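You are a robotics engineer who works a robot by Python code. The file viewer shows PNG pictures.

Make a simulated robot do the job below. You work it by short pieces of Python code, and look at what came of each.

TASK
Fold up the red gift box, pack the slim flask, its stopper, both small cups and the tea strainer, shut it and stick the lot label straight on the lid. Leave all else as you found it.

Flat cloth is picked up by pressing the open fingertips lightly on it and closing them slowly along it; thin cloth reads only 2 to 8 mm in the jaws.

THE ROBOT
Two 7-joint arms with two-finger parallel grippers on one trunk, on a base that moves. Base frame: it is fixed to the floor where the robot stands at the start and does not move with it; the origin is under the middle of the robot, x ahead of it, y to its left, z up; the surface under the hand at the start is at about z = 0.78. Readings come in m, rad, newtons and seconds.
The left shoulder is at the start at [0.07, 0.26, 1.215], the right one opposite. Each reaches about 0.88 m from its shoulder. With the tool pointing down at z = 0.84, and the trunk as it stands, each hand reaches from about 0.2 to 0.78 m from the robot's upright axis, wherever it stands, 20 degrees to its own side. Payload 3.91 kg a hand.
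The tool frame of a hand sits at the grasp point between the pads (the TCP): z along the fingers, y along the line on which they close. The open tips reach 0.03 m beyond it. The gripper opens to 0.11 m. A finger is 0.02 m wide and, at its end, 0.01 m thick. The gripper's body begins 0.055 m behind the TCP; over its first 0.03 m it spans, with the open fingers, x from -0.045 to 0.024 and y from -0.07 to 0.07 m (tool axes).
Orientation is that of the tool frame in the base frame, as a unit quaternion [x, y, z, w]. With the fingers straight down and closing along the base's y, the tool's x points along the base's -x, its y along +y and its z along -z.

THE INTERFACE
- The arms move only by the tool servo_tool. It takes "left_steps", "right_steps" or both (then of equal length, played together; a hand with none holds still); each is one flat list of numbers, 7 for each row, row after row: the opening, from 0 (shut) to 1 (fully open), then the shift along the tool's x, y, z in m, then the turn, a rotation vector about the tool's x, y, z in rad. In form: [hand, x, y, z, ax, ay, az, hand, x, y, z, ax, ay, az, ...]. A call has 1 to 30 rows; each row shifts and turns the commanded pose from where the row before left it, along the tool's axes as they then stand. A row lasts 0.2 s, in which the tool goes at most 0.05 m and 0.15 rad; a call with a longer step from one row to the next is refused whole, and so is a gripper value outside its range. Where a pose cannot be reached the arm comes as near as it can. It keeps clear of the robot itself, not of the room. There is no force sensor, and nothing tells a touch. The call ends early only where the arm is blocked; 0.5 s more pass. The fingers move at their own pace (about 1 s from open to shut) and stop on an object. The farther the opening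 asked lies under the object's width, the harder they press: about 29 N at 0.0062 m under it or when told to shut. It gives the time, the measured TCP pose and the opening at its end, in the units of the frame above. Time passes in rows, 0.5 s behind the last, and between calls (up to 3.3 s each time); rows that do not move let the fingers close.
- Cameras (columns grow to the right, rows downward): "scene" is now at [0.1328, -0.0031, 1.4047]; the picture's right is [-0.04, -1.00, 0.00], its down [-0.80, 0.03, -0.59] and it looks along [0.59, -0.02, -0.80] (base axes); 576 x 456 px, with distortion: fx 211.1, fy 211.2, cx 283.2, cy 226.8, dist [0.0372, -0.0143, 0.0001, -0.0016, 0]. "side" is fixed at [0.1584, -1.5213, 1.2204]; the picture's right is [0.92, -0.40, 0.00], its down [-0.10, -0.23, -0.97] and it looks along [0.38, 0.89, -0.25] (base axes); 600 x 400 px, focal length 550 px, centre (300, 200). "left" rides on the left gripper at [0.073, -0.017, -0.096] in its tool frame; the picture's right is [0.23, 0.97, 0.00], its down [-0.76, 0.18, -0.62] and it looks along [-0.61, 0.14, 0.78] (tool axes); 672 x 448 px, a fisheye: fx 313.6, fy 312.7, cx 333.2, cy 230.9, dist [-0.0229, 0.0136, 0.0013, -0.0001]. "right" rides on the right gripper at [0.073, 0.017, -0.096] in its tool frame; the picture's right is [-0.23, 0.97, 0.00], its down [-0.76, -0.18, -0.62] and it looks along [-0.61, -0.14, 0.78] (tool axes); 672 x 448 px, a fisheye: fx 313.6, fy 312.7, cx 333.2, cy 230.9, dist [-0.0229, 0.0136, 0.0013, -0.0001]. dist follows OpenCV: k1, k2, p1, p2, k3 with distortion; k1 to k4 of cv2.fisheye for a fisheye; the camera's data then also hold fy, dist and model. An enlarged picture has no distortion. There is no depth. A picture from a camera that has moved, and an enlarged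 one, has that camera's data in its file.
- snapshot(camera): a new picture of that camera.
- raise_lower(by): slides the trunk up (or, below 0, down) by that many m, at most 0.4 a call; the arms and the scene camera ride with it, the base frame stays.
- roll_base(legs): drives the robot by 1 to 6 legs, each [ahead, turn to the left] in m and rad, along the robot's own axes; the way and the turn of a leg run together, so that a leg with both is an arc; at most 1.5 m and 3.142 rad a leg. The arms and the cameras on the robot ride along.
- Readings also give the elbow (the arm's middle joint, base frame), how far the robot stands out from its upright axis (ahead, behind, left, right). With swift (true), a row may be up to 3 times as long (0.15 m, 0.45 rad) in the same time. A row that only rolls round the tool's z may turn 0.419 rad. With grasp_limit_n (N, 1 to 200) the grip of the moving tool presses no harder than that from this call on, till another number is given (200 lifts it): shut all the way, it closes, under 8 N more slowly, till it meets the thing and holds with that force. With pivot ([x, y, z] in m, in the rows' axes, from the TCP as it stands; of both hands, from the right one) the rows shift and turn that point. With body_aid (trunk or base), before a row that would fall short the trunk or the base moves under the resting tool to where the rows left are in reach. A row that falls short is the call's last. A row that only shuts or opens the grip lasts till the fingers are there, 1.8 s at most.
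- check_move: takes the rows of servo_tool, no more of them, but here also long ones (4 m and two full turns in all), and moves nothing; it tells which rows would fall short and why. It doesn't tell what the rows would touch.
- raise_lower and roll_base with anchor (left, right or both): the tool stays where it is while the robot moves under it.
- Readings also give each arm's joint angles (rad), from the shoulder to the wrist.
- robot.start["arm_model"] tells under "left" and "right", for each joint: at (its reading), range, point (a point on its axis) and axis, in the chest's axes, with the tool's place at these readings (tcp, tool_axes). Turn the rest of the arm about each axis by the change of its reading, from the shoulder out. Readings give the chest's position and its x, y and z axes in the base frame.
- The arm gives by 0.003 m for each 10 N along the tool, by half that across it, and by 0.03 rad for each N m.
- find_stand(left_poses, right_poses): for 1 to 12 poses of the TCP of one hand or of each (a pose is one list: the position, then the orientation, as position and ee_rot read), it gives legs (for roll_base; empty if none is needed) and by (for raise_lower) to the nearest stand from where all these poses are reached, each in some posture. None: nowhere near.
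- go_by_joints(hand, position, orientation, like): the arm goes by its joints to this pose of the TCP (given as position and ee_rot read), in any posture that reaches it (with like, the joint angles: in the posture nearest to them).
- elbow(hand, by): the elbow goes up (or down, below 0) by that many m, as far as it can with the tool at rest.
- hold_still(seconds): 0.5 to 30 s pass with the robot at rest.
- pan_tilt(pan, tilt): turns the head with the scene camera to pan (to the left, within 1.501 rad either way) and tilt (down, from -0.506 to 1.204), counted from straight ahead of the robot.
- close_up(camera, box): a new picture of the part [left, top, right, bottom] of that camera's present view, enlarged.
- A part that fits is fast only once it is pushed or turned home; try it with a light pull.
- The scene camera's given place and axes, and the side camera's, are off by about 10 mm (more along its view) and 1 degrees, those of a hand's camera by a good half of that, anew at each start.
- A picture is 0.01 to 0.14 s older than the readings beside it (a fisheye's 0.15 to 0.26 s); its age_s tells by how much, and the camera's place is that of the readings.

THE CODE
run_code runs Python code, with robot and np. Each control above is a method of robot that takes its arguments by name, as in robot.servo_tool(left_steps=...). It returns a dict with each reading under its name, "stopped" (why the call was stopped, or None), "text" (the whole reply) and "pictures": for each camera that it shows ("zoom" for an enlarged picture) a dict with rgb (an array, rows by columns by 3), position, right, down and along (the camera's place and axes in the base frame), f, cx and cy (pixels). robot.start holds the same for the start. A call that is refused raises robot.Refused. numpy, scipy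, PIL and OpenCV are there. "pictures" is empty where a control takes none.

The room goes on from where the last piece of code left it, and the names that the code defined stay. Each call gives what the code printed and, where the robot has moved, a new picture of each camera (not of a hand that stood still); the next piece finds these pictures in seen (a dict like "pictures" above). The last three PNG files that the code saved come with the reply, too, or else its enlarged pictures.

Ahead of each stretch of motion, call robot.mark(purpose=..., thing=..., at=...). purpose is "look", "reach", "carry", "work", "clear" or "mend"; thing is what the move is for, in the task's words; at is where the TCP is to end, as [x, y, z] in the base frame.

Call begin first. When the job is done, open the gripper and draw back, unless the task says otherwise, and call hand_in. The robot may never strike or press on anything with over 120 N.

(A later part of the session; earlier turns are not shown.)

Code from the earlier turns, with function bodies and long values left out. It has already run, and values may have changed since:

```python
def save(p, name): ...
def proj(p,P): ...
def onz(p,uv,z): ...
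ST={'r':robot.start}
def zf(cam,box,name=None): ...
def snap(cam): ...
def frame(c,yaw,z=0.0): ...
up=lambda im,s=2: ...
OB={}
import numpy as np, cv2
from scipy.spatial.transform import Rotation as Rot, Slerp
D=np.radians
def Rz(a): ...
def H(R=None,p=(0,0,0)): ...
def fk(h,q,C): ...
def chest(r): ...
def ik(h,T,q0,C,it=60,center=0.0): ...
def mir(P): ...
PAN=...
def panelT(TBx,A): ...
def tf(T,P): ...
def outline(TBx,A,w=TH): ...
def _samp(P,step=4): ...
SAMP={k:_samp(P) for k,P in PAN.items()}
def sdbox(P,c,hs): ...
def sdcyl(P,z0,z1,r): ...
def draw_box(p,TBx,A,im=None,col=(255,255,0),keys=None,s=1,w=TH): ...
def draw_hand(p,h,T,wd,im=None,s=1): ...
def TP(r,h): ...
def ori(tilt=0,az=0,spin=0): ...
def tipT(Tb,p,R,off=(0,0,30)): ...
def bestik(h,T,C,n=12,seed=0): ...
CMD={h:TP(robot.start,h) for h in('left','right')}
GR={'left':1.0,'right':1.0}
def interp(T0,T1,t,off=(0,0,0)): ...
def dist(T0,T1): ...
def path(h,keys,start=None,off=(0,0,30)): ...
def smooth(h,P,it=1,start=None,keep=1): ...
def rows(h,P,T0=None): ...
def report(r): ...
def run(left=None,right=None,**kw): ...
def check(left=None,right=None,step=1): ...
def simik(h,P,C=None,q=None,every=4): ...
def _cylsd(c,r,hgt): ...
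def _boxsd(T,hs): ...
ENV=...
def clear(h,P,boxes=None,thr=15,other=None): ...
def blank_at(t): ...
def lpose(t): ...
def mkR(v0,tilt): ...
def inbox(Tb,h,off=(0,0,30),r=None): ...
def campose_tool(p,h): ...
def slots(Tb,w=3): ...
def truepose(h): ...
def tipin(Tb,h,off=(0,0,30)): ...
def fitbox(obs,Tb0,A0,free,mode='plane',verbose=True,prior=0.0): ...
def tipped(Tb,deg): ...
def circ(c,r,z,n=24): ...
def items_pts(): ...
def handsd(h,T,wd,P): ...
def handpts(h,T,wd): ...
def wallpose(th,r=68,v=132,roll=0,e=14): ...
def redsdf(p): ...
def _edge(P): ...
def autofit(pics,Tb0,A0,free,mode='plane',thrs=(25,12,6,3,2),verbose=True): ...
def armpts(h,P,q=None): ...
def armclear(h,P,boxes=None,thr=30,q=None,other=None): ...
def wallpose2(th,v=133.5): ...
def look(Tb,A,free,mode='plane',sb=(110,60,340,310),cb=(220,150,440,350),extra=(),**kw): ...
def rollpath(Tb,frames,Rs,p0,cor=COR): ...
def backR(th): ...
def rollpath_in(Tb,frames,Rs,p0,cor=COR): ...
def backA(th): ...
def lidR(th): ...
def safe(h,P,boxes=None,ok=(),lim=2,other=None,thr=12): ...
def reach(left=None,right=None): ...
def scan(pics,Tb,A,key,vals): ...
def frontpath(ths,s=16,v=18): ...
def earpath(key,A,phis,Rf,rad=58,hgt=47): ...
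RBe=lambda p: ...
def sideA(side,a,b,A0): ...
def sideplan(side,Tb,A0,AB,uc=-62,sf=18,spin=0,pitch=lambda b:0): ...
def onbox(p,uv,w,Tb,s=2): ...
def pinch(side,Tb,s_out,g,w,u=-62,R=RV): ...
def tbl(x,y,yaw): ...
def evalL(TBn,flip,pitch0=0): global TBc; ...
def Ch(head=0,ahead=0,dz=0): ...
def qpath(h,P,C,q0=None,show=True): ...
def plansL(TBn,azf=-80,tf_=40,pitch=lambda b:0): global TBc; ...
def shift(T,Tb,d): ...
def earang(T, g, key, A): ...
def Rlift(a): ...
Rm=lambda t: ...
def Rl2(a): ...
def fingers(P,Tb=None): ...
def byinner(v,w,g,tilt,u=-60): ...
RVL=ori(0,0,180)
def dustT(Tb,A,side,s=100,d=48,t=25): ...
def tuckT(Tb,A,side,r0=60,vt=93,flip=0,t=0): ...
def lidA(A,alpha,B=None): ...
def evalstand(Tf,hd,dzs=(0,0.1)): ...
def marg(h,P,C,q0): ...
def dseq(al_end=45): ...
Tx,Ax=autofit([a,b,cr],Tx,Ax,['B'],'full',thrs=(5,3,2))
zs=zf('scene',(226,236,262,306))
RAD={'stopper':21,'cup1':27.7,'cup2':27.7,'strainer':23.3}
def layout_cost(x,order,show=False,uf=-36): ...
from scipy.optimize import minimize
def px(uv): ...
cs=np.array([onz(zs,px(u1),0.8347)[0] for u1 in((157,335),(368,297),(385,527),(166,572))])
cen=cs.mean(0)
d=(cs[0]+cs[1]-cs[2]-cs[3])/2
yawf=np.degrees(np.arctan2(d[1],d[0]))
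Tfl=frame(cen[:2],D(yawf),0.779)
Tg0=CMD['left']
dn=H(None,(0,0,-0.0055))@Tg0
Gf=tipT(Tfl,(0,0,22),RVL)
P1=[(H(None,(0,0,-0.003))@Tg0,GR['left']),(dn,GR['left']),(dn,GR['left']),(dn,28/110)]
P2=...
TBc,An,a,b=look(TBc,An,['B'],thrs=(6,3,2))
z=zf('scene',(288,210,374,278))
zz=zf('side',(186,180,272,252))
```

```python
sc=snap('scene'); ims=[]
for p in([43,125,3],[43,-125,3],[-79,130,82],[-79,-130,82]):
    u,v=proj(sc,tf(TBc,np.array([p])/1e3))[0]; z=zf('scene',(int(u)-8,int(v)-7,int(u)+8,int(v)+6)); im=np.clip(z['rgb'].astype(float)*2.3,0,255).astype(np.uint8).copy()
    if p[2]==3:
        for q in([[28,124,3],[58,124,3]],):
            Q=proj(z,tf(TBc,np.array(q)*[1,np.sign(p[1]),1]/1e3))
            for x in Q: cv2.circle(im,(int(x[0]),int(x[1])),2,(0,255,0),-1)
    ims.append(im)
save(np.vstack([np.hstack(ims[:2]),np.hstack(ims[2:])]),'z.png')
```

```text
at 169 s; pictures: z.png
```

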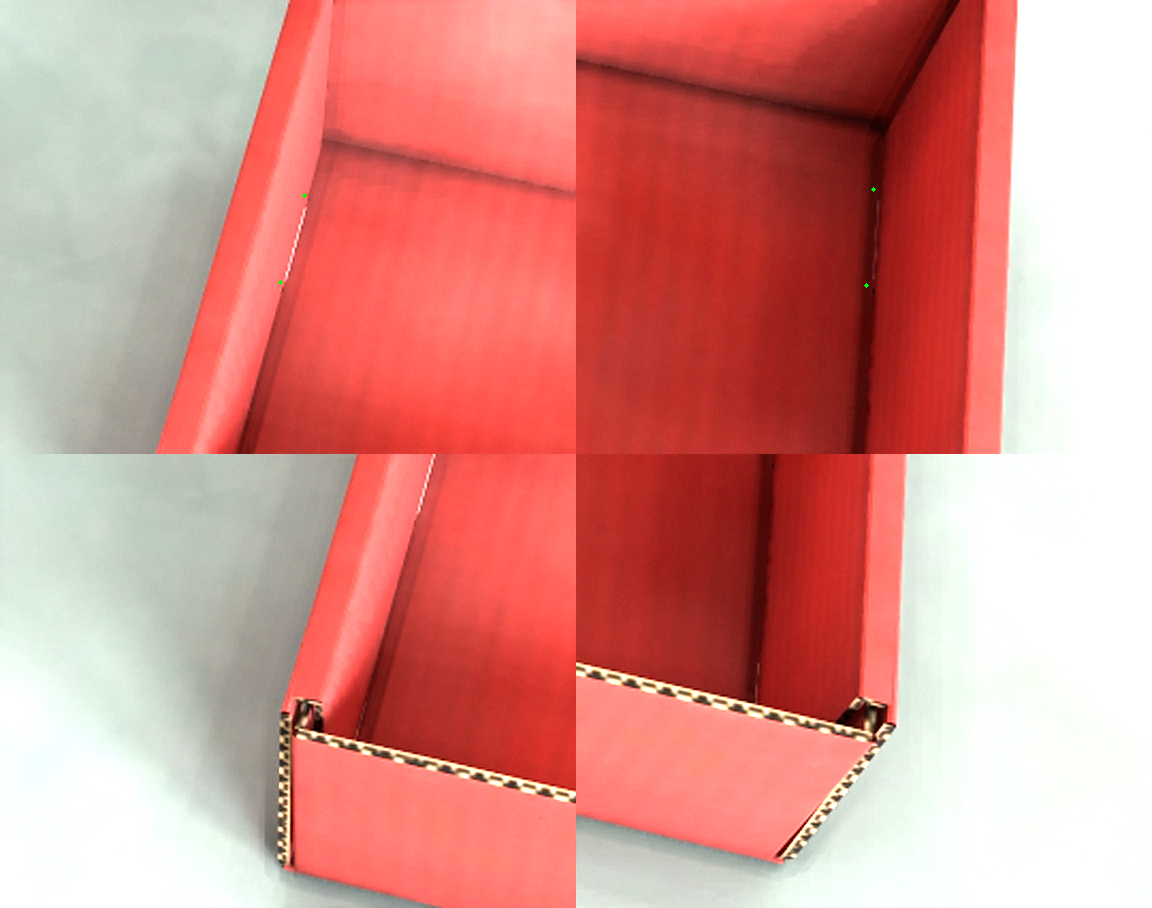

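```python
ENV_flask=ENV.pop('flask')
gF=GR['left']
P=smooth('left',path('left',[(shift(Gf,Tfl,(0,0,18)),gF,-1),(shift(Gf,Tfl,(2,-4,70)),gF,-2),(tipT(np.eye(4),(468,170,912),Rz(30)@RVL),gF,-3)]))
reach(P)
robot.mark(purpose='carry',thing='slim flask',at=list(map(float,tipT(TBc,(-36,5,25),ori(0,0,270))[:3,3])))
r=run(left=P)
r0=ST['r']
r=robot.roll_base(legs=[[0.0,float(D(-17))]])
print(r['text'])
M=chest(r)@np.linalg.inv(chest(r0)); print(M)
for h in CMD: print(h,dist(M@CMD[h],TP(r,h)),dist(CMD[h],TP(r0,h)))
```

```text
6 rows: every row is in reach
t=171.1 stopped=None chest z 1.308
 left pos [0.4667 0.1699 0.9419] err(mm) [-1.3 -0.1 -0.1] rot(deg) [-0.1 -0.   0.1] w 0.0559 q [ 1.56  0.41 -1.93  1.88 -1.22 -0.12  0.4 ] elbow [0.43 0.38 1.29]
 right pos [ 0.4123 -0.3998  0.9894] err(mm) [ 0.4 -1.2  0.6] rot(deg) [ 0.1 -0.   0.1] w 0.0772 q [ 1.59  1.16 -1.87  2.29 -1.27 -0.44  0.12] elbow [ 0.25 -0.6   1.3 ]
time_s: 173.2
left_position: [0.4973, 0.0247, 0.9415]
left_ee_rot: [0.994, 0.112, 0.0, 0.001]
left_width: 0.0559
left_joint angles: [1.555, 0.412, -1.932, 1.878, -1.22, -0.124, 0.4]
left_elbow: [0.5215, 0.2446, 1.292]
right_position: [0.2778, -0.5022, 0.9878]
right_ee_rot: [0.89, -0.434, 0.139, 0.003]
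right_width: 0.0772
right_joint angles: [1.592, 1.155, -1.868, 2.288, -1.269, -0.442, 0.124]
right_elbow: [0.0637, -0.643, 1.3056]
trunk travel left (down, up): [-0.818, 0.122]
robot x, y, heading: [-0.0001, -0.0031, -0.295]
stands out: [0.547, 0.284, 0.456, 0.665]
chest position: [0.0013, -0.0002, 1.3092]
chest axes: [[0.9557, -0.2943, -0.0006], [0.2943, 0.9557, -0.0004], [0.0006, 0.0002, 1.0]]
head pan, tilt: [-0.038, 0.934]
[[ 0.9557  0.2943  0.0006  0.0007]
 [-0.2943  0.9557  0.0004 -0.0002]
 [-0.0005 -0.0006  1.      0.0013]
 [ 0.      0.      0.      1.    ]]
left (np.float64(0.0019643640883482585), np.float64(0.0018318984372432262)) (np.float64(0.0013076696830622342), np.float64(0.0030040604603616887))
right (np.float64(0.002411035659618952), np.float64(0.002071196140187618)) (np.float64(0.0014283526690862707), np.float64(0.0021005956380015546))
at 173 s; pictures: scene, right, left, side
```

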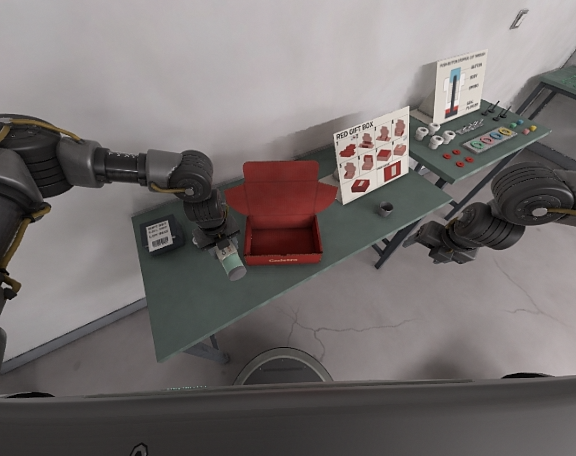

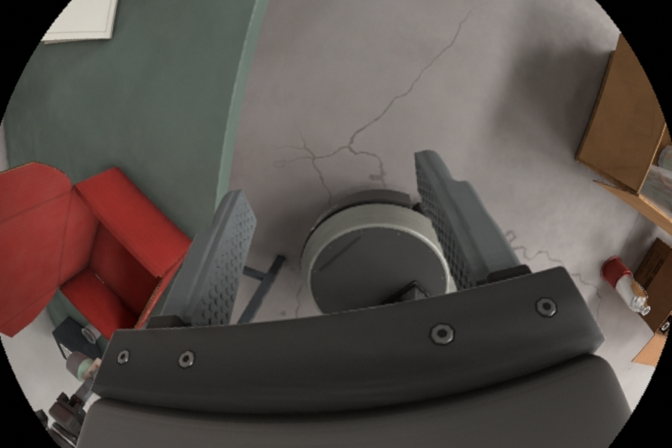

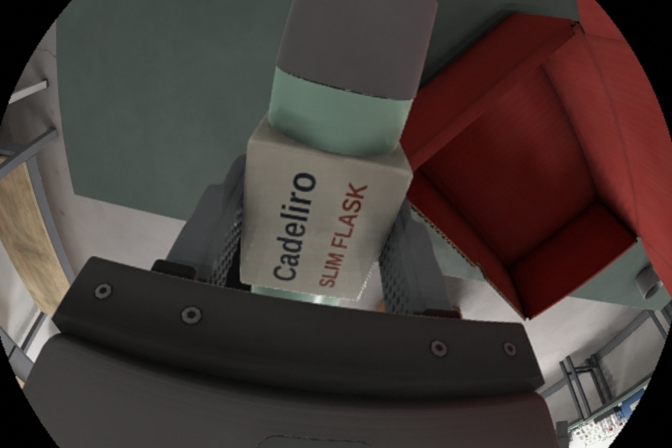

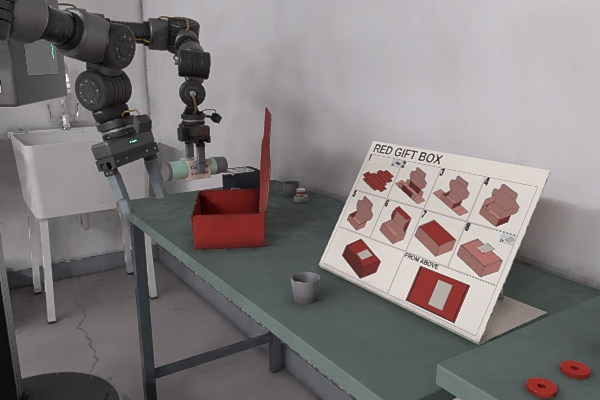

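```python
yaws=[np.degrees(Rot.from_matrix(TP(r,h)[:3,:3]@TP(r0,h)[:3,:3].T).as_rotvec()) for h in CMD]; print(yaws)
Mz=H(Rz(-17.1))
for h in CMD: print(h,(TP(r,h)[:3,3]-(Mz@TP(r0,h))[:3,3])*1e3)
```

```text
[array([  0.0032,  -0.017 , -17.271 ]), array([ -0.1304,   0.0853, -17.0835])]
left [ 1.2739 -0.4606 -0.4   ]
right [ 1.2839  1.1589 -1.6   ]
at 173 s; pictures: none, as the robot has not moved
```

```python
def camT(p): 
    p=p.get('raw',p); return H(Rot.from_matrix(np.array([p['right'],p['down'],p['along']]).T).as_matrix(),p['position'])
ST['r']=r; s1=snap('scene'); M=camT(s1)@np.linalg.inv(camT(sc)); print(np.degrees(Rot.from_matrix(M[:3,:3]).as_rotvec()),M[:3,3]*1e3)
Mz=H(Rz(np.degrees(Rot.from_matrix(M[:3,:3]).as_rotvec())[2]),(M[0,3],M[1,3],0))
for h in CMD: CMD[h]=Mz@CMD[h]; print(h,(truepose(h)[:3,3]-CMD[h][:3,3])*1e3,np.degrees(Rot.from_matrix(truepose(h)[:3,:3]@CMD[h][:3,:3].T).as_rotvec()))
report(r)
SB=(150,80,330,290); CB=(200,140,370,290)
T1,A1,a,b=look(TBc,An,['B'],thrs=(6,3,2),sb=SB,cb=CB)
autofit([b],TBc,An,[],thrs=(6,3,2)); autofit([snap('left')],TBc,An,[],thrs=(6,3,2)); autofit([snap('right')],TBc,An,[],thrs=(6,3,2));
```

```text
[ -0.0173   0.0181 -17.1113] [ 0.0556 -0.0404 -3.8655]
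left [-1.1321  1.0836 -0.8138] [-0.0313  0.058  -0.1644]
right [1.6498 1.5882 1.6067] [-0.1133  0.0314 -0.1869]
t=173.2 stopped=None chest z 1.309
 left pos [0.4973 0.0247 0.9415] err(mm) [-0.1 -0.  -0.5] rot(deg) [-0.1 -0.  -0. ] w 0.0559 q [ 1.56  0.41 -1.93  1.88 -1.22 -0.12  0.4 ] elbow [0.52 0.24 1.29]
 right pos [ 0.2778 -0.5022  0.9878] err(mm) [ 1.4 -0.1 -1. ] rot(deg) [-0.1  0.   0.1] w 0.0772 q [ 1.59  1.16 -1.87  2.29 -1.27 -0.44  0.12] elbow [ 0.06 -0.64  1.31]
n 597 rms 1.12 table frame [161.3  -2.5 778.8] ypr [-27.21   0.     0.  ] {'B': 85.4, 'lid': 0.2, 'F': 86.0, 'FR': 90.0, 'BR': 90.0, 'SR': 90.0, 'MR': 90.0, 'IR': 90.0, 'FL': 90.0, 'BL': 90.0, 'SL': 90.0, 'ML': 90.0, 'IL': 90.0}
n 336 rms 0.98 table frame [163.3  -4.1 778.8] ypr [-26.97   0.     0.  ] {'B': 85.5, 'lid': 0.2, 'F': 86.0, 'FR': 90.0, 'BR': 90.0, 'SR': 90.0, 'MR': 90.0, 'IR': 90.0, 'FL': 90.0, 'BL': 90.0, 'SL': 90.0, 'ML': 90.0, 'IL': 90.0}
n 113 rms 0.66 table frame [159.9  -2.2 778.8] ypr [-27.02   0.     0.  ] {'B': 85.5, 'lid': 0.2, 'F': 86.0, 'FR': 90.0, 'BR': 90.0, 'SR': 90.0, 'MR': 90.0, 'IR': 90.0, 'FL': 90.0, 'BL': 90.0, 'SL': 90.0, 'ML': 90.0, 'IL': 90.0}
n 190 rms 0.80 table frame [165.3  -3.7 778.8] ypr [-27.45   0.     0.  ] {'B': 85.5, 'lid': 0.2, 'F': 86.0, 'FR': 90.0, 'BR': 90.0, 'SR': 90.0, 'MR': 90.0, 'IR': 90.0, 'FL': 90.0, 'BL': 90.0, 'SL': 90.0, 'ML': 90.0, 'IL': 90.0}
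at 173 s; pictures: a.png, b.png
```

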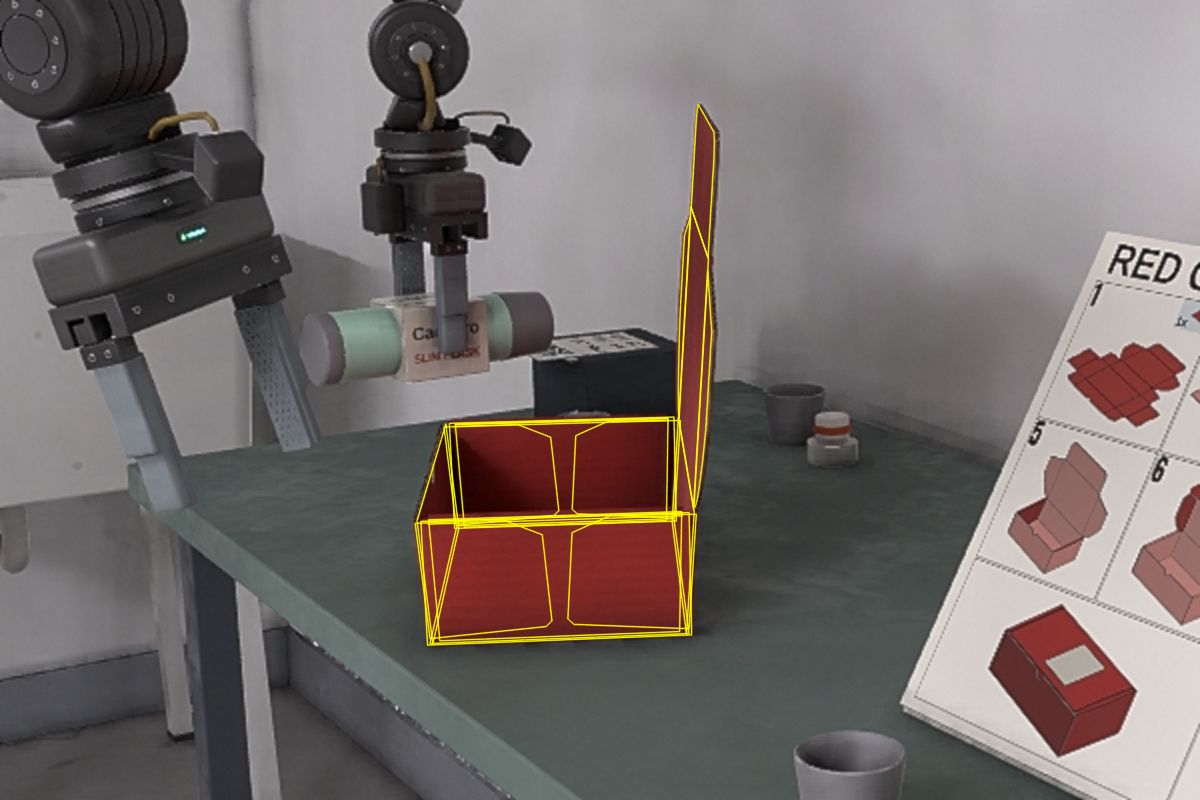

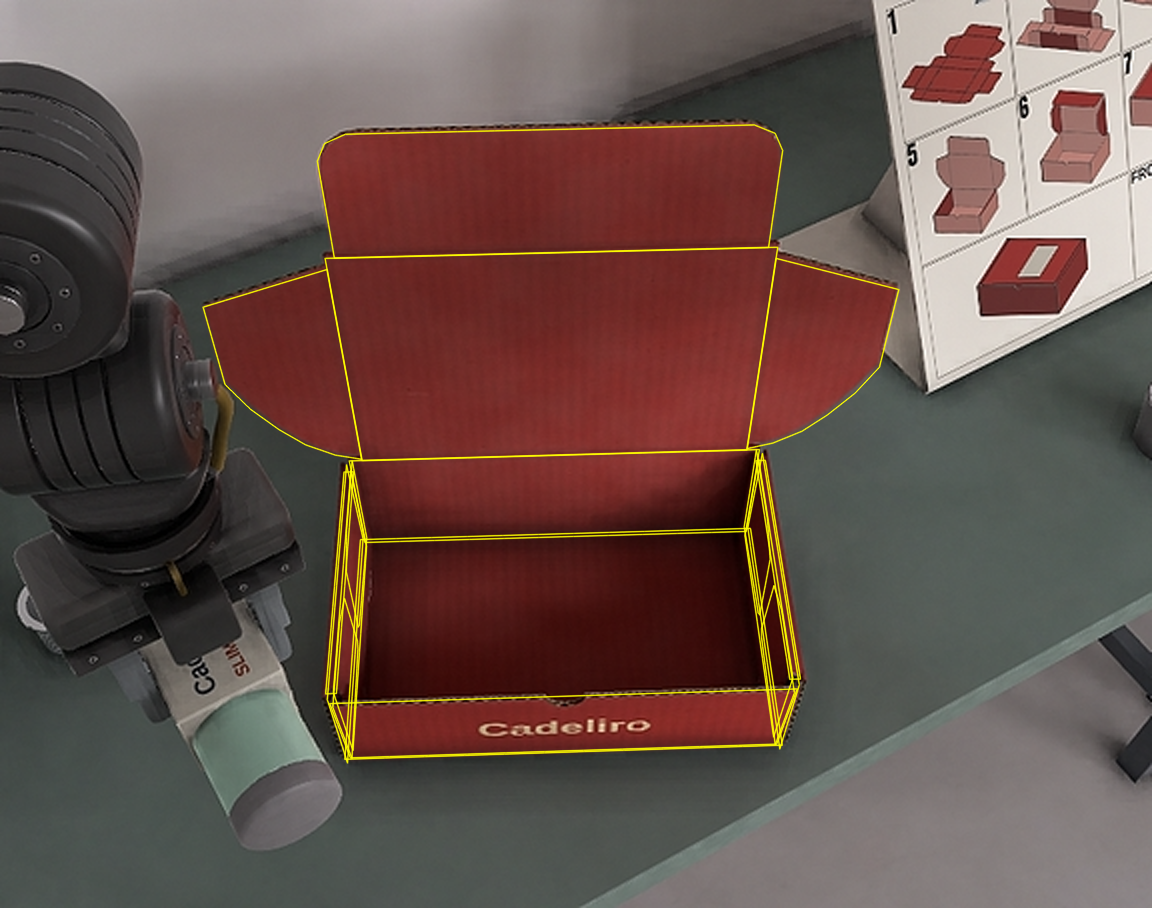

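```python
TBc=T1; An=A1
RF=ori(0,0,270); Pfl=tipT(TBc,(-35.5,5,25),RF)
P=smooth('left',path('left',[(tipT(TBc,(-45,70,135),ori(0,0,252)),gF,-5),(tipT(TBc,(-35,8,122),ori(0,0,269)),gF,-3),(tipT(TBc,(-34.5,5,85),RF),gF,-2),(tipT(TBc,(-35.5,5,36),RF),gF,-2),(Pfl,gF,-2)]),keep=3)
def held_clear(P,pts,boxes):
    PT=panelT(*boxes); res={}
    for i,(T,g) in enumerate(P):
        Q=tf(T,pts)
        for n in PAN:
            d=np.linalg.norm(tf(PT[n],SAMP[n][::2])[:,None]-Q,axis=2).min()*1e3-1.5
            if d<25 and (n not in res or d<res[n][0]): res[n]=(round(d,1),i)
    print('held gaps',res)
an=np.linspace(0,2*np.pi,12,endpoint=False)
fpts=np.array([(x,26*np.cos(t),24+26*np.sin(t)) for x in np.linspace(-94,94,9) for t in an])/1e3
held_clear(P,fpts,(TBc,An)); safe('left',[(T,58/110) for T,g in P]+[(Pfl,62/110)],(TBc,An),thr=20); armclear('left',P,(TBc,An)); reach(P)
robot.mark(purpose='carry',thing='slim flask',at=list(map(float,Pfl[:3,3])))
r=run(left=P); print(tipin(TBc,'left'))
z=zf('side',(278,174,316,208)); save(up(z['rgb'],2),'z.png'); zsd=z
```

```text
held gaps {'SL': (np.float64(24.7), 7), 'ML': (np.float64(22.9), 7), 'IL': (np.float64(22.9), 7), 'F': (np.float64(20.4), 14), 'floor': (np.float64(2.4), 14)}
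left gaps: {'f-/F': (3.0, 15)}
left arm gaps {} max ik err 0.0000 q end [ 1.31 -0.13 -1.97  1.01 -1.13 -0.03  1.19] q range [ 1.31 -0.13 -1.97  1.01 -1.25 -0.11  0.52] [ 1.55  0.36 -1.89  1.82 -1.13  0.01  1.31]
15 rows: every row is in reach
t=176.6 stopped=None chest z 1.307
 left pos [ 0.503  -0.1594  0.8328] err(mm) [-0.2 -0.5 -1. ] rot(deg) [ 0.  -0.3 -0.2] w 0.0559 q [ 1.33 -0.14 -2.    1.03 -1.11 -0.01  1.22] elbow [0.46 0.05 1.21]
 right pos [ 0.2781 -0.5037  0.9885] err(mm) [ 1.7 -1.6 -0.3] rot(deg) [-0.1  0.   0.1] w 0.0772 q [ 1.6   1.16 -1.87  2.29 -1.27 -0.44  0.13] elbow [ 0.06 -0.64  1.3 ]
[-35.5536   3.6762  25.8608]
at 177 s; pictures: scene, left, side, z.png
```

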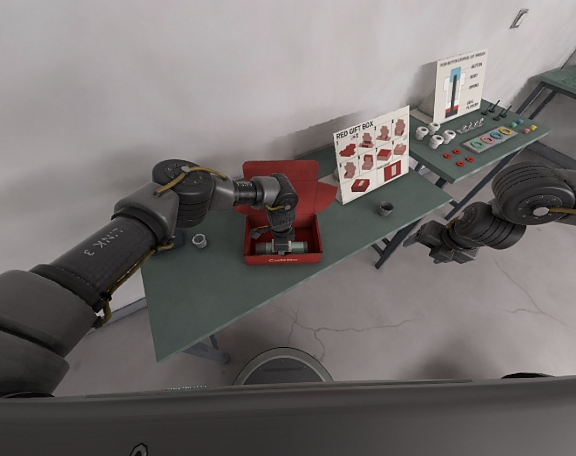

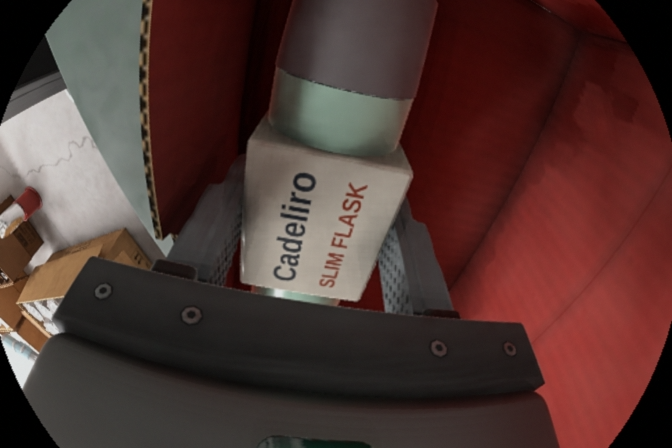

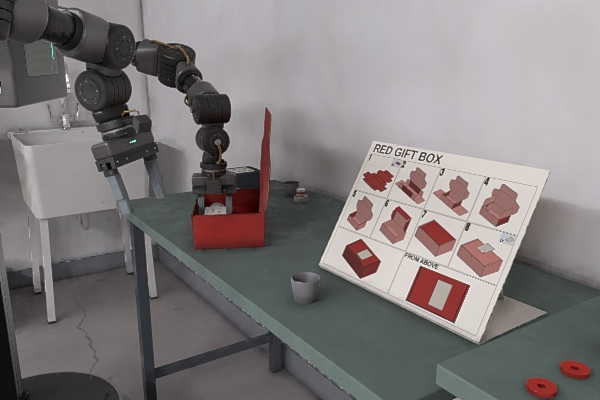

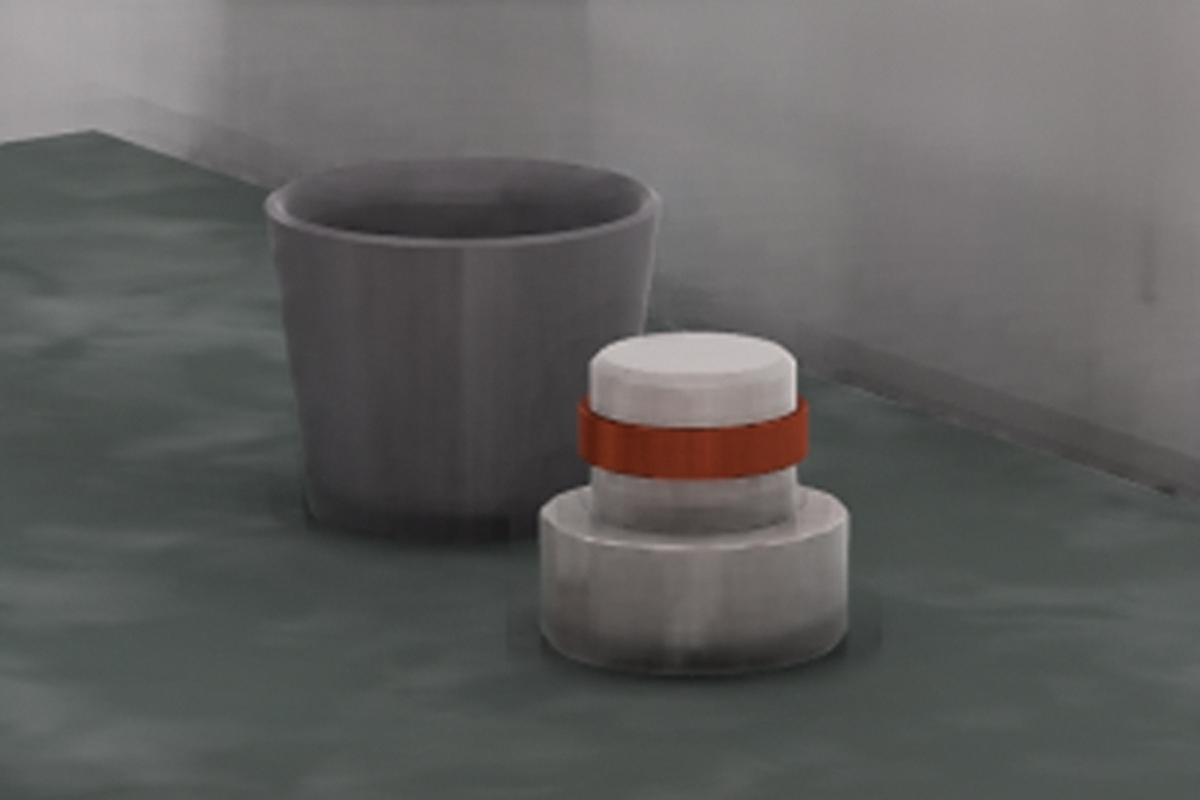

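```python
UF,VF=-35.5,4
HG={'stopper':29,'cup1':40,'cup2':40,'strainer':37}      # height of the grip point on the thing
GW={'stopper':31.5,'cup1':55.4,'cup2':55.4,'strainer':46.6}
HAND={'stopper':'left','cup1':'left','cup2':'right','strainer':'left'}
OFFZ={'stopper':26,'cup1':20,'cup2':20,'strainer':20}    # tool z of the grip point
def itemsd(k,c,P):
    Q=P-(c[0],c[1],3)
    if k=='stopper': return np.minimum(sdcyl(Q,0,18,21),sdcyl(Q,0,40,15.8))
    if k=='strainer': return np.minimum(sdcyl(Q,0,41,19.8),sdcyl(Q,38,41,23.3))
    return sdcyl(Q,0,44.5,21.3+6.4*np.clip(Q[:,2]/44.5,0,1))
def flasksd(P):
    Q=P-(UF,VF,31); return np.minimum(sdbox(Q,(0,0,0),(27.9,34,27.9)),sdcyl(Q[:,[0,2,1]],-93,93,26.5))
def dense(h,wd):
    w=wd/2; o=[]
    for sg in(1,-1):
        for z,t,xw in[(30,10,10),(20,10,10),(10,10,10),(2,14,11),(-10,14,11),(-25,14,11),(-42,16,12),(-55,16,12)]:
            o+=[(x,sg*(w+y),z) for x in(-xw,0,xw) for y in(0,t)]
    o=np.array(o,float); hp=handpts(h,np.eye(4),wd/1e3)
    return o,np.vstack([hp['body'],hp['cam'],hp['wrist']])*1e3
DN={k:dense(HAND[k],GW[k]+5) for k in GW}
def gripT(Tb,k,u,v,sp,tilt,w0=3): return tipT(Tb,(u,v,w0+HG[k]),Rz(sp)@ori(tilt,0,180),(0,0,OFFZ[k]))
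def cost3(x,order,show=False):
    it={k:x[4*i:4*i+4] for i,k in enumerate(order)}; c={}
    for i,k in enumerate(order):
        u,v,sp,tl=it[k]; r=RAD[k]; T=gripT(np.eye(4),k,u,v,sp,tl); F=tf(T,DN[k][0]/1e3)*1e3; Bd=tf(T,DN[k][1]/1e3)*1e3; Al=np.vstack([F,Bd])
        c[k+'w']=min(125.5-4-abs(v)-r,80.5-u-r); c[k+'f']=u-r-(UF+27.9 if abs(v-VF)<45 else UF+25)
        c[k+'Hf']=flasksd(Al).min()
        c[k+'Hside']=min(sdbox(Al,(0,s*130,42),(83,4.5,43)).min() for s in(1,-1)); c[k+'Hfront']=sdbox(Al,(-85,0,41),(3,133,41)).min()
        c[k+'Hlid']=(79.8+Al[:,2]*0.078-Al[:,0]).min()-2
        for k2 in order[:i]:
            q=it[k2][:2]; c[k+k2]=np.linalg.norm(q-(u,v))-r-RAD[k2]; c[k+'H'+k2]=itemsd(k2,q,F).min()
    if show: print(order,{k:np.round(v) for k,v in it.items()},{k:round(float(v),1) for k,v in sorted(c.items(),key=lambda t:t[1])[:7]})
    v=np.array(list(c.values())); return np.log(np.exp(-v).sum())+1e-4*sum(t[2]**2 for t in it.values())
TL={'stopper':(24,30),'cup1':(22,30),'cup2':(16,30),'strainer':(10,30)}
X0=[{'stopper':(20,29,0,24),'cup1':(43,81,35,24),'cup2':(27,-81,-35,18),'strainer':(50,-13,-19,25)},{'stopper':(51,-22,-20,25),'cup1':(42,80,35,24),'cup2':(27,-80,-35,18),'strainer':(23,24,0,15)},{'stopper':(51,22,20,25),'cup1':(27,80,35,24),'cup2':(42,-80,-35,20),'strainer':(23,-24,0,15)}]
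SOL=[]
for order in(['stopper','cup1','cup2','strainer'],['stopper','strainer','cup1','cup2']):
    for x0 in X0:
        bd=sum([[(10,58),(-100,100),(-38,38),TL[k]] for k in order],[])
        s=minimize(cost3,np.concatenate([x0[k] for k in order]).astype(float),args=(order,),bounds=bd,method='L-BFGS-B',options=dict(maxiter=50,eps=0.05)); cost3(s.x,order,True); SOL.append((order,s.x))
```

```text
['stopper', 'cup1', 'cup2', 'strainer'] {'stopper': array([22., 27.,  5., 24.]), 'cup1': array([40., 79., 34., 22.]), 'cup2': array([ 25., -80., -38.,  17.]), 'strainer': array([ 49., -15., -18.,  30.])} {'strainerHcup2': 6.0, 'cup2Hside': 6.0, 'strainerstopper': 6.0, 'cup1stopper': 6.1, 'cup1Hside': 6.2, 'stopperHf': 6.2, 'strainerHlid': 6.6}
['stopper', 'cup1', 'cup2', 'strainer'] {'stopper': array([ 54., -26.,   1.,  30.]), 'cup1': array([37., 80., 38., 22.]), 'cup2': array([ 23., -79., -33.,  16.]), 'strainer': array([ 22.,  13., -10.,  19.])} {'stopperw': 5.5, 'cup2Hstopper': 5.7, 'strainerstopper': 5.8, 'cup2Hside': 6.0, 'strainerf': 6.0, 'cup2f': 6.1, 'strainerHcup1': 6.1}
['stopper', 'cup1', 'cup2', 'strainer'] {'stopper': array([54., 25., 13., 30.]), 'cup1': array([24., 79., 34., 22.]), 'cup2': array([ 37., -80., -38.,  16.]), 'strainer': array([ 22., -14.,  10.,  17.])} {'stopperw': 5.6, 'strainerstopper': 5.7, 'cup1Hstopper': 5.8, 'strainerHcup2': 5.9, 'cup2Hside': 5.9, 'cup1Hside': 6.0, 'strainerf': 6.3}
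['stopper', 'strainer', 'cup1', 'cup2'] {'stopper': array([21., 28.,  6., 24.]), 'strainer': array([ 50., -14., -13.,  30.]), 'cup1': array([41., 79., 34., 22.]), 'cup2': array([ 24., -80., -38.,  17.])} {'stopperHf': 6.0, 'cup1stopper': 6.0, 'cup1Hside': 6.2, 'strainerstopper': 6.3, 'cup2Hstrainer': 6.4, 'cup2Hside': 6.5, 'strainerw': 6.9}
['stopper', 'strainer', 'cup1', 'cup2'] {'stopper': array([ 53., -21.,   2.,  30.]), 'strainer': array([23., 22., -9., 19.]), 'cup1': array([37., 78., 38., 22.]), 'cup2': array([ 25., -79., -38.,  16.])} {'stopperw': 6.8, 'strainerf': 7.1, 'strainerHf': 7.1, 'cup2Hstopper': 7.3, 'cup2Hside': 7.3, 'strainerstopper': 7.4, 'cup1strainer': 7.4}
['stopper', 'strainer', 'cup1', 'cup2'] {'stopper': array([53., 20., 16., 28.]), 'strainer': array([ 23., -22.,  10.,  17.]), 'cup1': array([25., 77., 32., 22.]), 'cup2': array([ 38., -79., -37.,  16.])} {'stopperw': 6.9, 'strainerstopper': 7.1, 'strainerf': 7.2, 'cup2Hside': 7.3, 'cup1Hstopper': 7.3, 'cup1Hside': 7.4, 'cup2strainer': 7.4}
at 177 s; pictures: none, as the robot has not moved
```

```python
PLAN={k:SOL[0][1][4*i:4*i+4].copy() for i,k in enumerate(SOL[0][0])}
def pickT(k,az,tilt): return gripT(H(None,(OB[k][0],OB[k][1],0.779)),k,0,0,az,tilt,w0=0)
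def back(T,mm,up_=0): return H(None,(0,0,up_/1e3))@T@H(None,(0,0,-mm/1e3))
Gs=pickT('stopper',-15,24); DZ=0.10
hov=H(None,(0,0,DZ))@back(Gs,25,25)
Lc=CMD['left']; Rm=lambda t: interp(Lc,hov,t)[:3,:3]
def wp(Tb,p,R): return tipT(np.eye(4),tf(Tb,np.array(p)/1e3)*1e3,R)
P1=[(Pfl,62/110)]
P2=smooth('left',path('left',[(shift(Pfl,TBc,(0.5,0,72)),62/110,-2),(wp(TBc,(-34,40,135),Rm(0.12)),0.53,-2),(wp(TBc,(-15,205,165),Rm(0.55)),0.48,-5),(wp(TBc,(80,285,175),Rm(0.85)),0.45,-3),(hov,0.45,-3)],start=P1[-1]),start=P1[-1])
safe('left',P2,(TBc,An),thr=30); armclear('left',P2,(TBc,An),thr=50); reach(P1+P2)
C2=H(None,(0,0,-DZ))@chest(ST['r']); E,M_,q=marg('left',[(back(Gs,25,25),0),(Gs,0)],C2,[1.0,0.3,-1.8,1.0,-0.8,0,-0.3]); print(E,M_,q)
clear('left',[(H(None,(0,0,-DZ*t))@hov,0.45) for t in(0,.5,1)]+[(Gs,0.45)],(TBc,An),40)
```

```text
left gaps: {'f-/F': (7.8, 0)}
left arm gaps {} max ik err 0.0000 q end [ 1.59  0.3  -2.12  0.84 -0.82  0.1  -0.85] q range [ 1.39 -0.11 -2.12  0.84 -1.24 -0.24 -0.85] [ 1.72  0.5  -1.92  1.78 -0.82  0.1   1.29]
17 rows: every row is in reach
8.844035893874174e-07 [1.4511 0.6205 0.6657 0.4779 0.5174 1.9467 1.8824] [ 1.4155  0.2191 -1.8999  0.5128 -0.867   0.0604 -1.1195]
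left gaps: {'f-/cup1': (13.2, 3), 'f+/stopper': (3.8, 3), 'f-/stopper': (3.8, 3), 'f+/table': (20.8, 3), 'f-/table': (20.8, 3)}
at 177 s; pictures: scene, side
```

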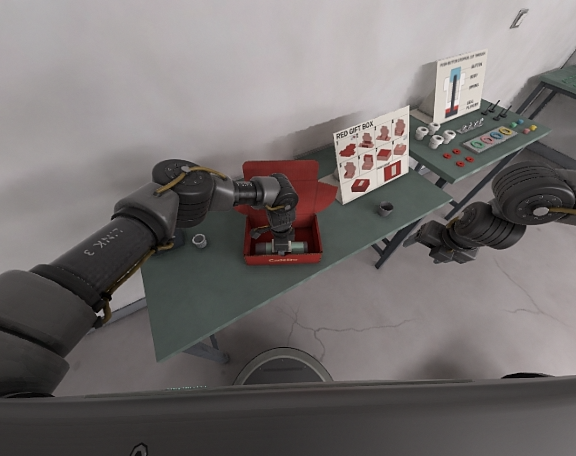

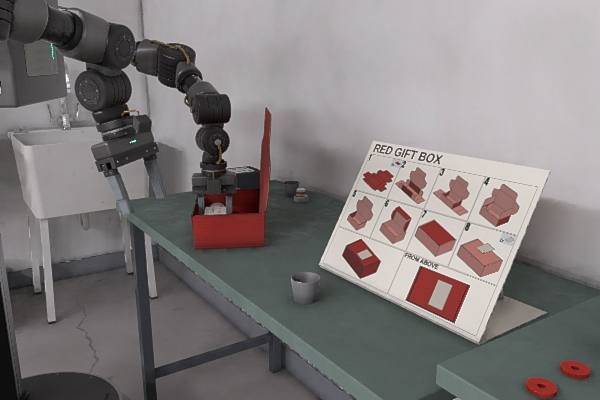

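```python
robot.mark(purpose='clear',thing='slim flask',at=list(map(float,P2[1][0][:3,3])))
r=run(left=P1)
robot.mark(purpose='reach',thing='stopper',at=list(map(float,Gs[:3,3])))
r=run(left=P2)
def trunk(by):
    b4={h:truepose(h) for h in CMD}; r=robot.raise_lower(by=by); ST['r']=r
    af={h:truepose(h) for h in CMD}; dz=np.mean([af[h][2,3]-b4[h][2,3] for h in CMD]); print('moved',[np.round((af[h][:3,3]-b4[h][:3,3])*1e3,1) for h in CMD])
    for h in CMD: CMD[h]=H(None,(0,0,by if abs(dz-by)<0.002 else dz))@CMD[h]
    report(r); return r
r=trunk(-DZ)
c=snap('left')
def rings(k,c=None):
    c=OB[k][:2] if c is None else c; z0=0.779 if len(c)==2 else c[2]
    L={'stopper':[(21,0),(21,18),(14.3,40)],'strainer':[(23.3,41),(19.8,0)]}.get(k,[(27.7,44.5),(21.3,0)]); t=np.linspace(0,2*np.pi,40)
    return [np.c_[c[0]+r_/1e3*np.cos(t),c[1]+r_/1e3*np.sin(t),np.full(40,z0+h_/1e3)] for r_,h_ in L]
def overlay(p,curves,s=2,gain=1.4):
    im=np.clip(up(p['rgb'],s).astype(float)*gain,0,255).astype(np.uint8).copy()
    for Q in curves:
        if ((Q-p['position'])@p['along']).min()>0: cv2.polylines(im,[np.round((proj(p,Q)+0.5)*s-0.5).astype(np.int32)],False,(255,255,0),1,cv2.LINE_AA)
    return im
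save(overlay(c,rings('stopper')+rings('cup1')),'a.png')
```

```text
t=177.4 stopped=None chest z 1.307
 left pos [ 0.5025 -0.1597  0.8326] err(mm) [-0.7 -0.8 -1.2] rot(deg) [-0.1 -0.2  0.1] w 0.0618 q [ 1.33 -0.14 -2.    1.03 -1.11 -0.01  1.22] elbow [0.46 0.05 1.2 ]
 right pos [ 0.2778 -0.5035  0.9886] err(mm) [ 1.4 -1.4 -0.2] rot(deg) [-0.1  0.   0.1] w 0.0772 q [ 1.6   1.16 -1.87  2.29 -1.27 -0.44  0.13] elbow [ 0.06 -0.64  1.3 ]
t=181.8 stopped=None chest z 1.312
 left pos [0.8154 0.048  0.9787] err(mm) [ 1.2 -3.  -0.9] rot(deg) [-0.3  0.4  0.1] w 0.0500 q [ 1.59  0.28 -2.19  0.82 -0.78  0.14 -0.81] elbow [0.52 0.2  1.3 ]
 right pos [ 0.2778 -0.5032  0.9888] err(mm) [ 1.4 -1.1 -0. ] rot(deg) [-0.1  0.   0.1] w 0.0772 q [ 1.56  1.16 -1.85  2.28 -1.27 -0.45  0.11] elbow [ 0.06 -0.64  1.3 ]
moved [array([  -1.8,    1.3, -100.5]), array([ -0.9,   0.3, -98.4])]
t=183.5 stopped=None chest z 1.213
 left pos [0.8144 0.0471 0.8785] err(mm) [ 0.2 -3.9 -1.1] rot(deg) [-0.2  0.3 -0.1] w 0.0500 q [ 1.59  0.28 -2.2   0.82 -0.77  0.15 -0.8 ] elbow [0.52 0.2  1.2 ]
 right pos [ 0.2762 -0.5022  0.8908] err(mm) [-0.2 -0.1  2. ] rot(deg) [-0.1  0.   0.1] w 0.0772 q [ 1.58  1.16 -1.86  2.28 -1.26 -0.45  0.11] elbow [ 0.06 -0.64  1.21]
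at 184 s; pictures: scene, right, left, side, a.png
```

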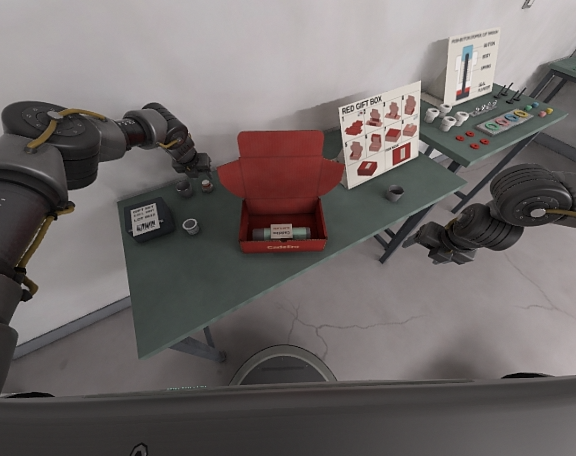

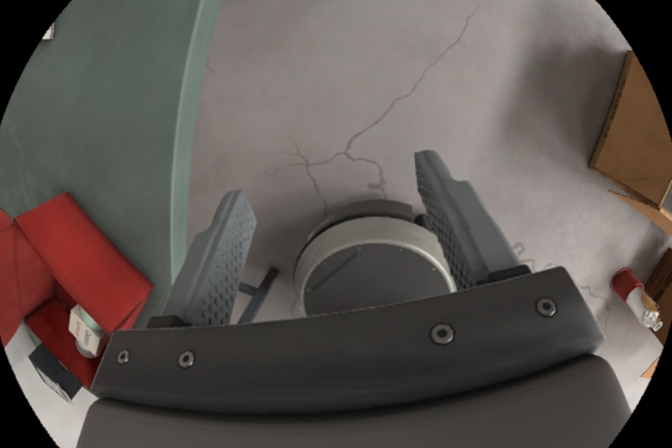

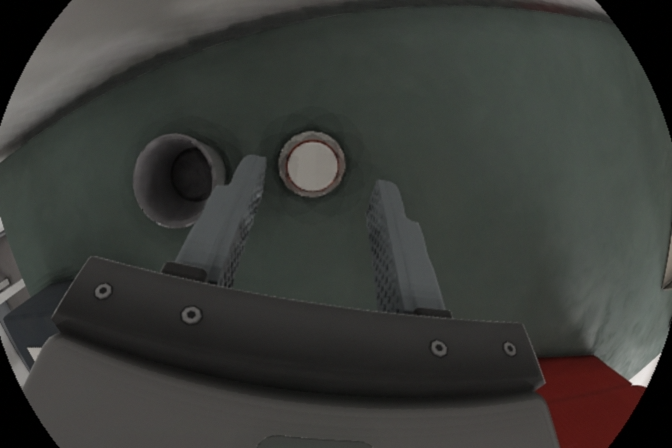

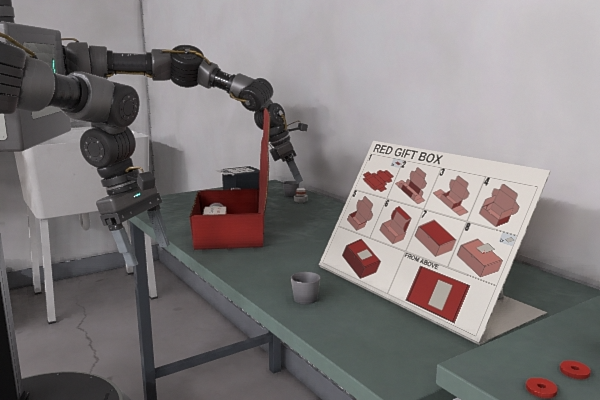

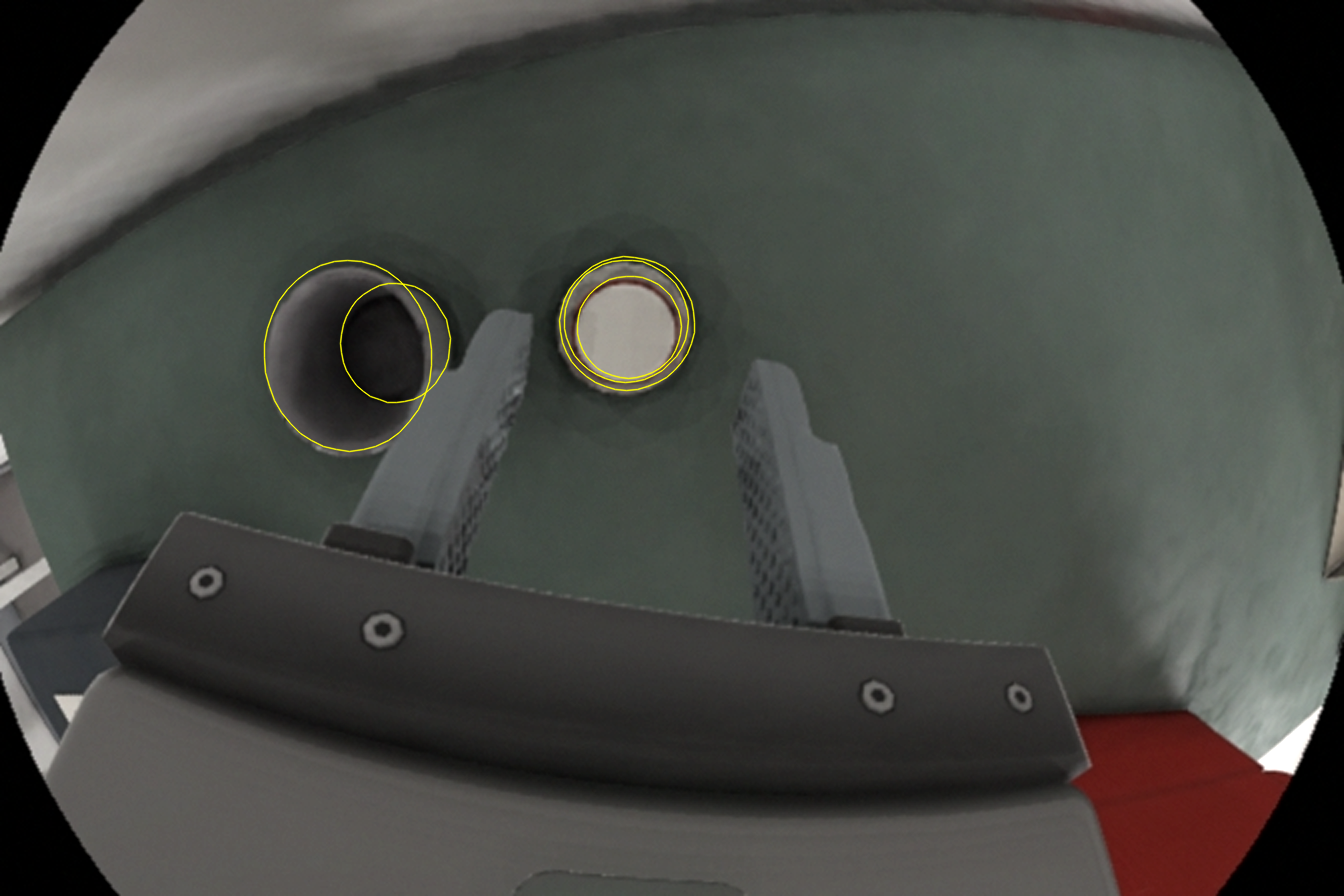

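```python
def perr(h): return (truepose(h)[:3,3]-CMD[h][:3,3])
e=perr('left'); print(e*1e3)
OB['stopper'][:2]+=(-0.0012,0.001); OB['cup1'][:2]+=(-0.0012,0.0005)
Gs=pickT('stopper',-15,24); Gc=H(None,(0,-0.7*e[1],0))@Gs
P=path('left',[(back(Gc,8,6),0.44,-2),(Gc,0.42,-1)])+[(Gc,0.42),(Gc,23/110)]
reach(P); r=run(left=P)
def inhand(k,h):
    "the thing's foot, upright, in the tool frame"
    T=truepose(h); c=np.r_[OB[k][:2],0.779]; L=np.linalg.inv(T)@H(None,c); L[1,3]=0; return L
print(np.round(np.linalg.inv(truepose('left'))@np.r_[OB['stopper'][:2],0.779+0.029,1]*1e3,1))
c=snap('left'); save(overlay(c,rings('stopper')),'a.png')
```

```text
[-0.5284 -2.603  -2.463 ]
5 rows: every row is in reach
t=186.6 stopped=None chest z 1.213
 left pos [0.8234 0.0478 0.8296] err(mm) [ 0.6 -3.4 -2.2] rot(deg) [ 0.  0. -0.] w 0.0292 q [ 1.47  0.2  -2.24  0.62 -0.7   0.21 -0.84] elbow [0.51 0.17 1.16]
 right pos [ 0.2781 -0.5018  0.8889] err(mm) [1.7 0.3 0.1] rot(deg) [-0.1  0.   0.1] w 0.0772 q [ 1.57  1.16 -1.86  2.28 -1.26 -0.45  0.11] elbow [ 0.06 -0.64  1.21]
[   0.2   -2.5   24.  1000. ]
at 187 s; pictures: scene, left, side, a.png
```

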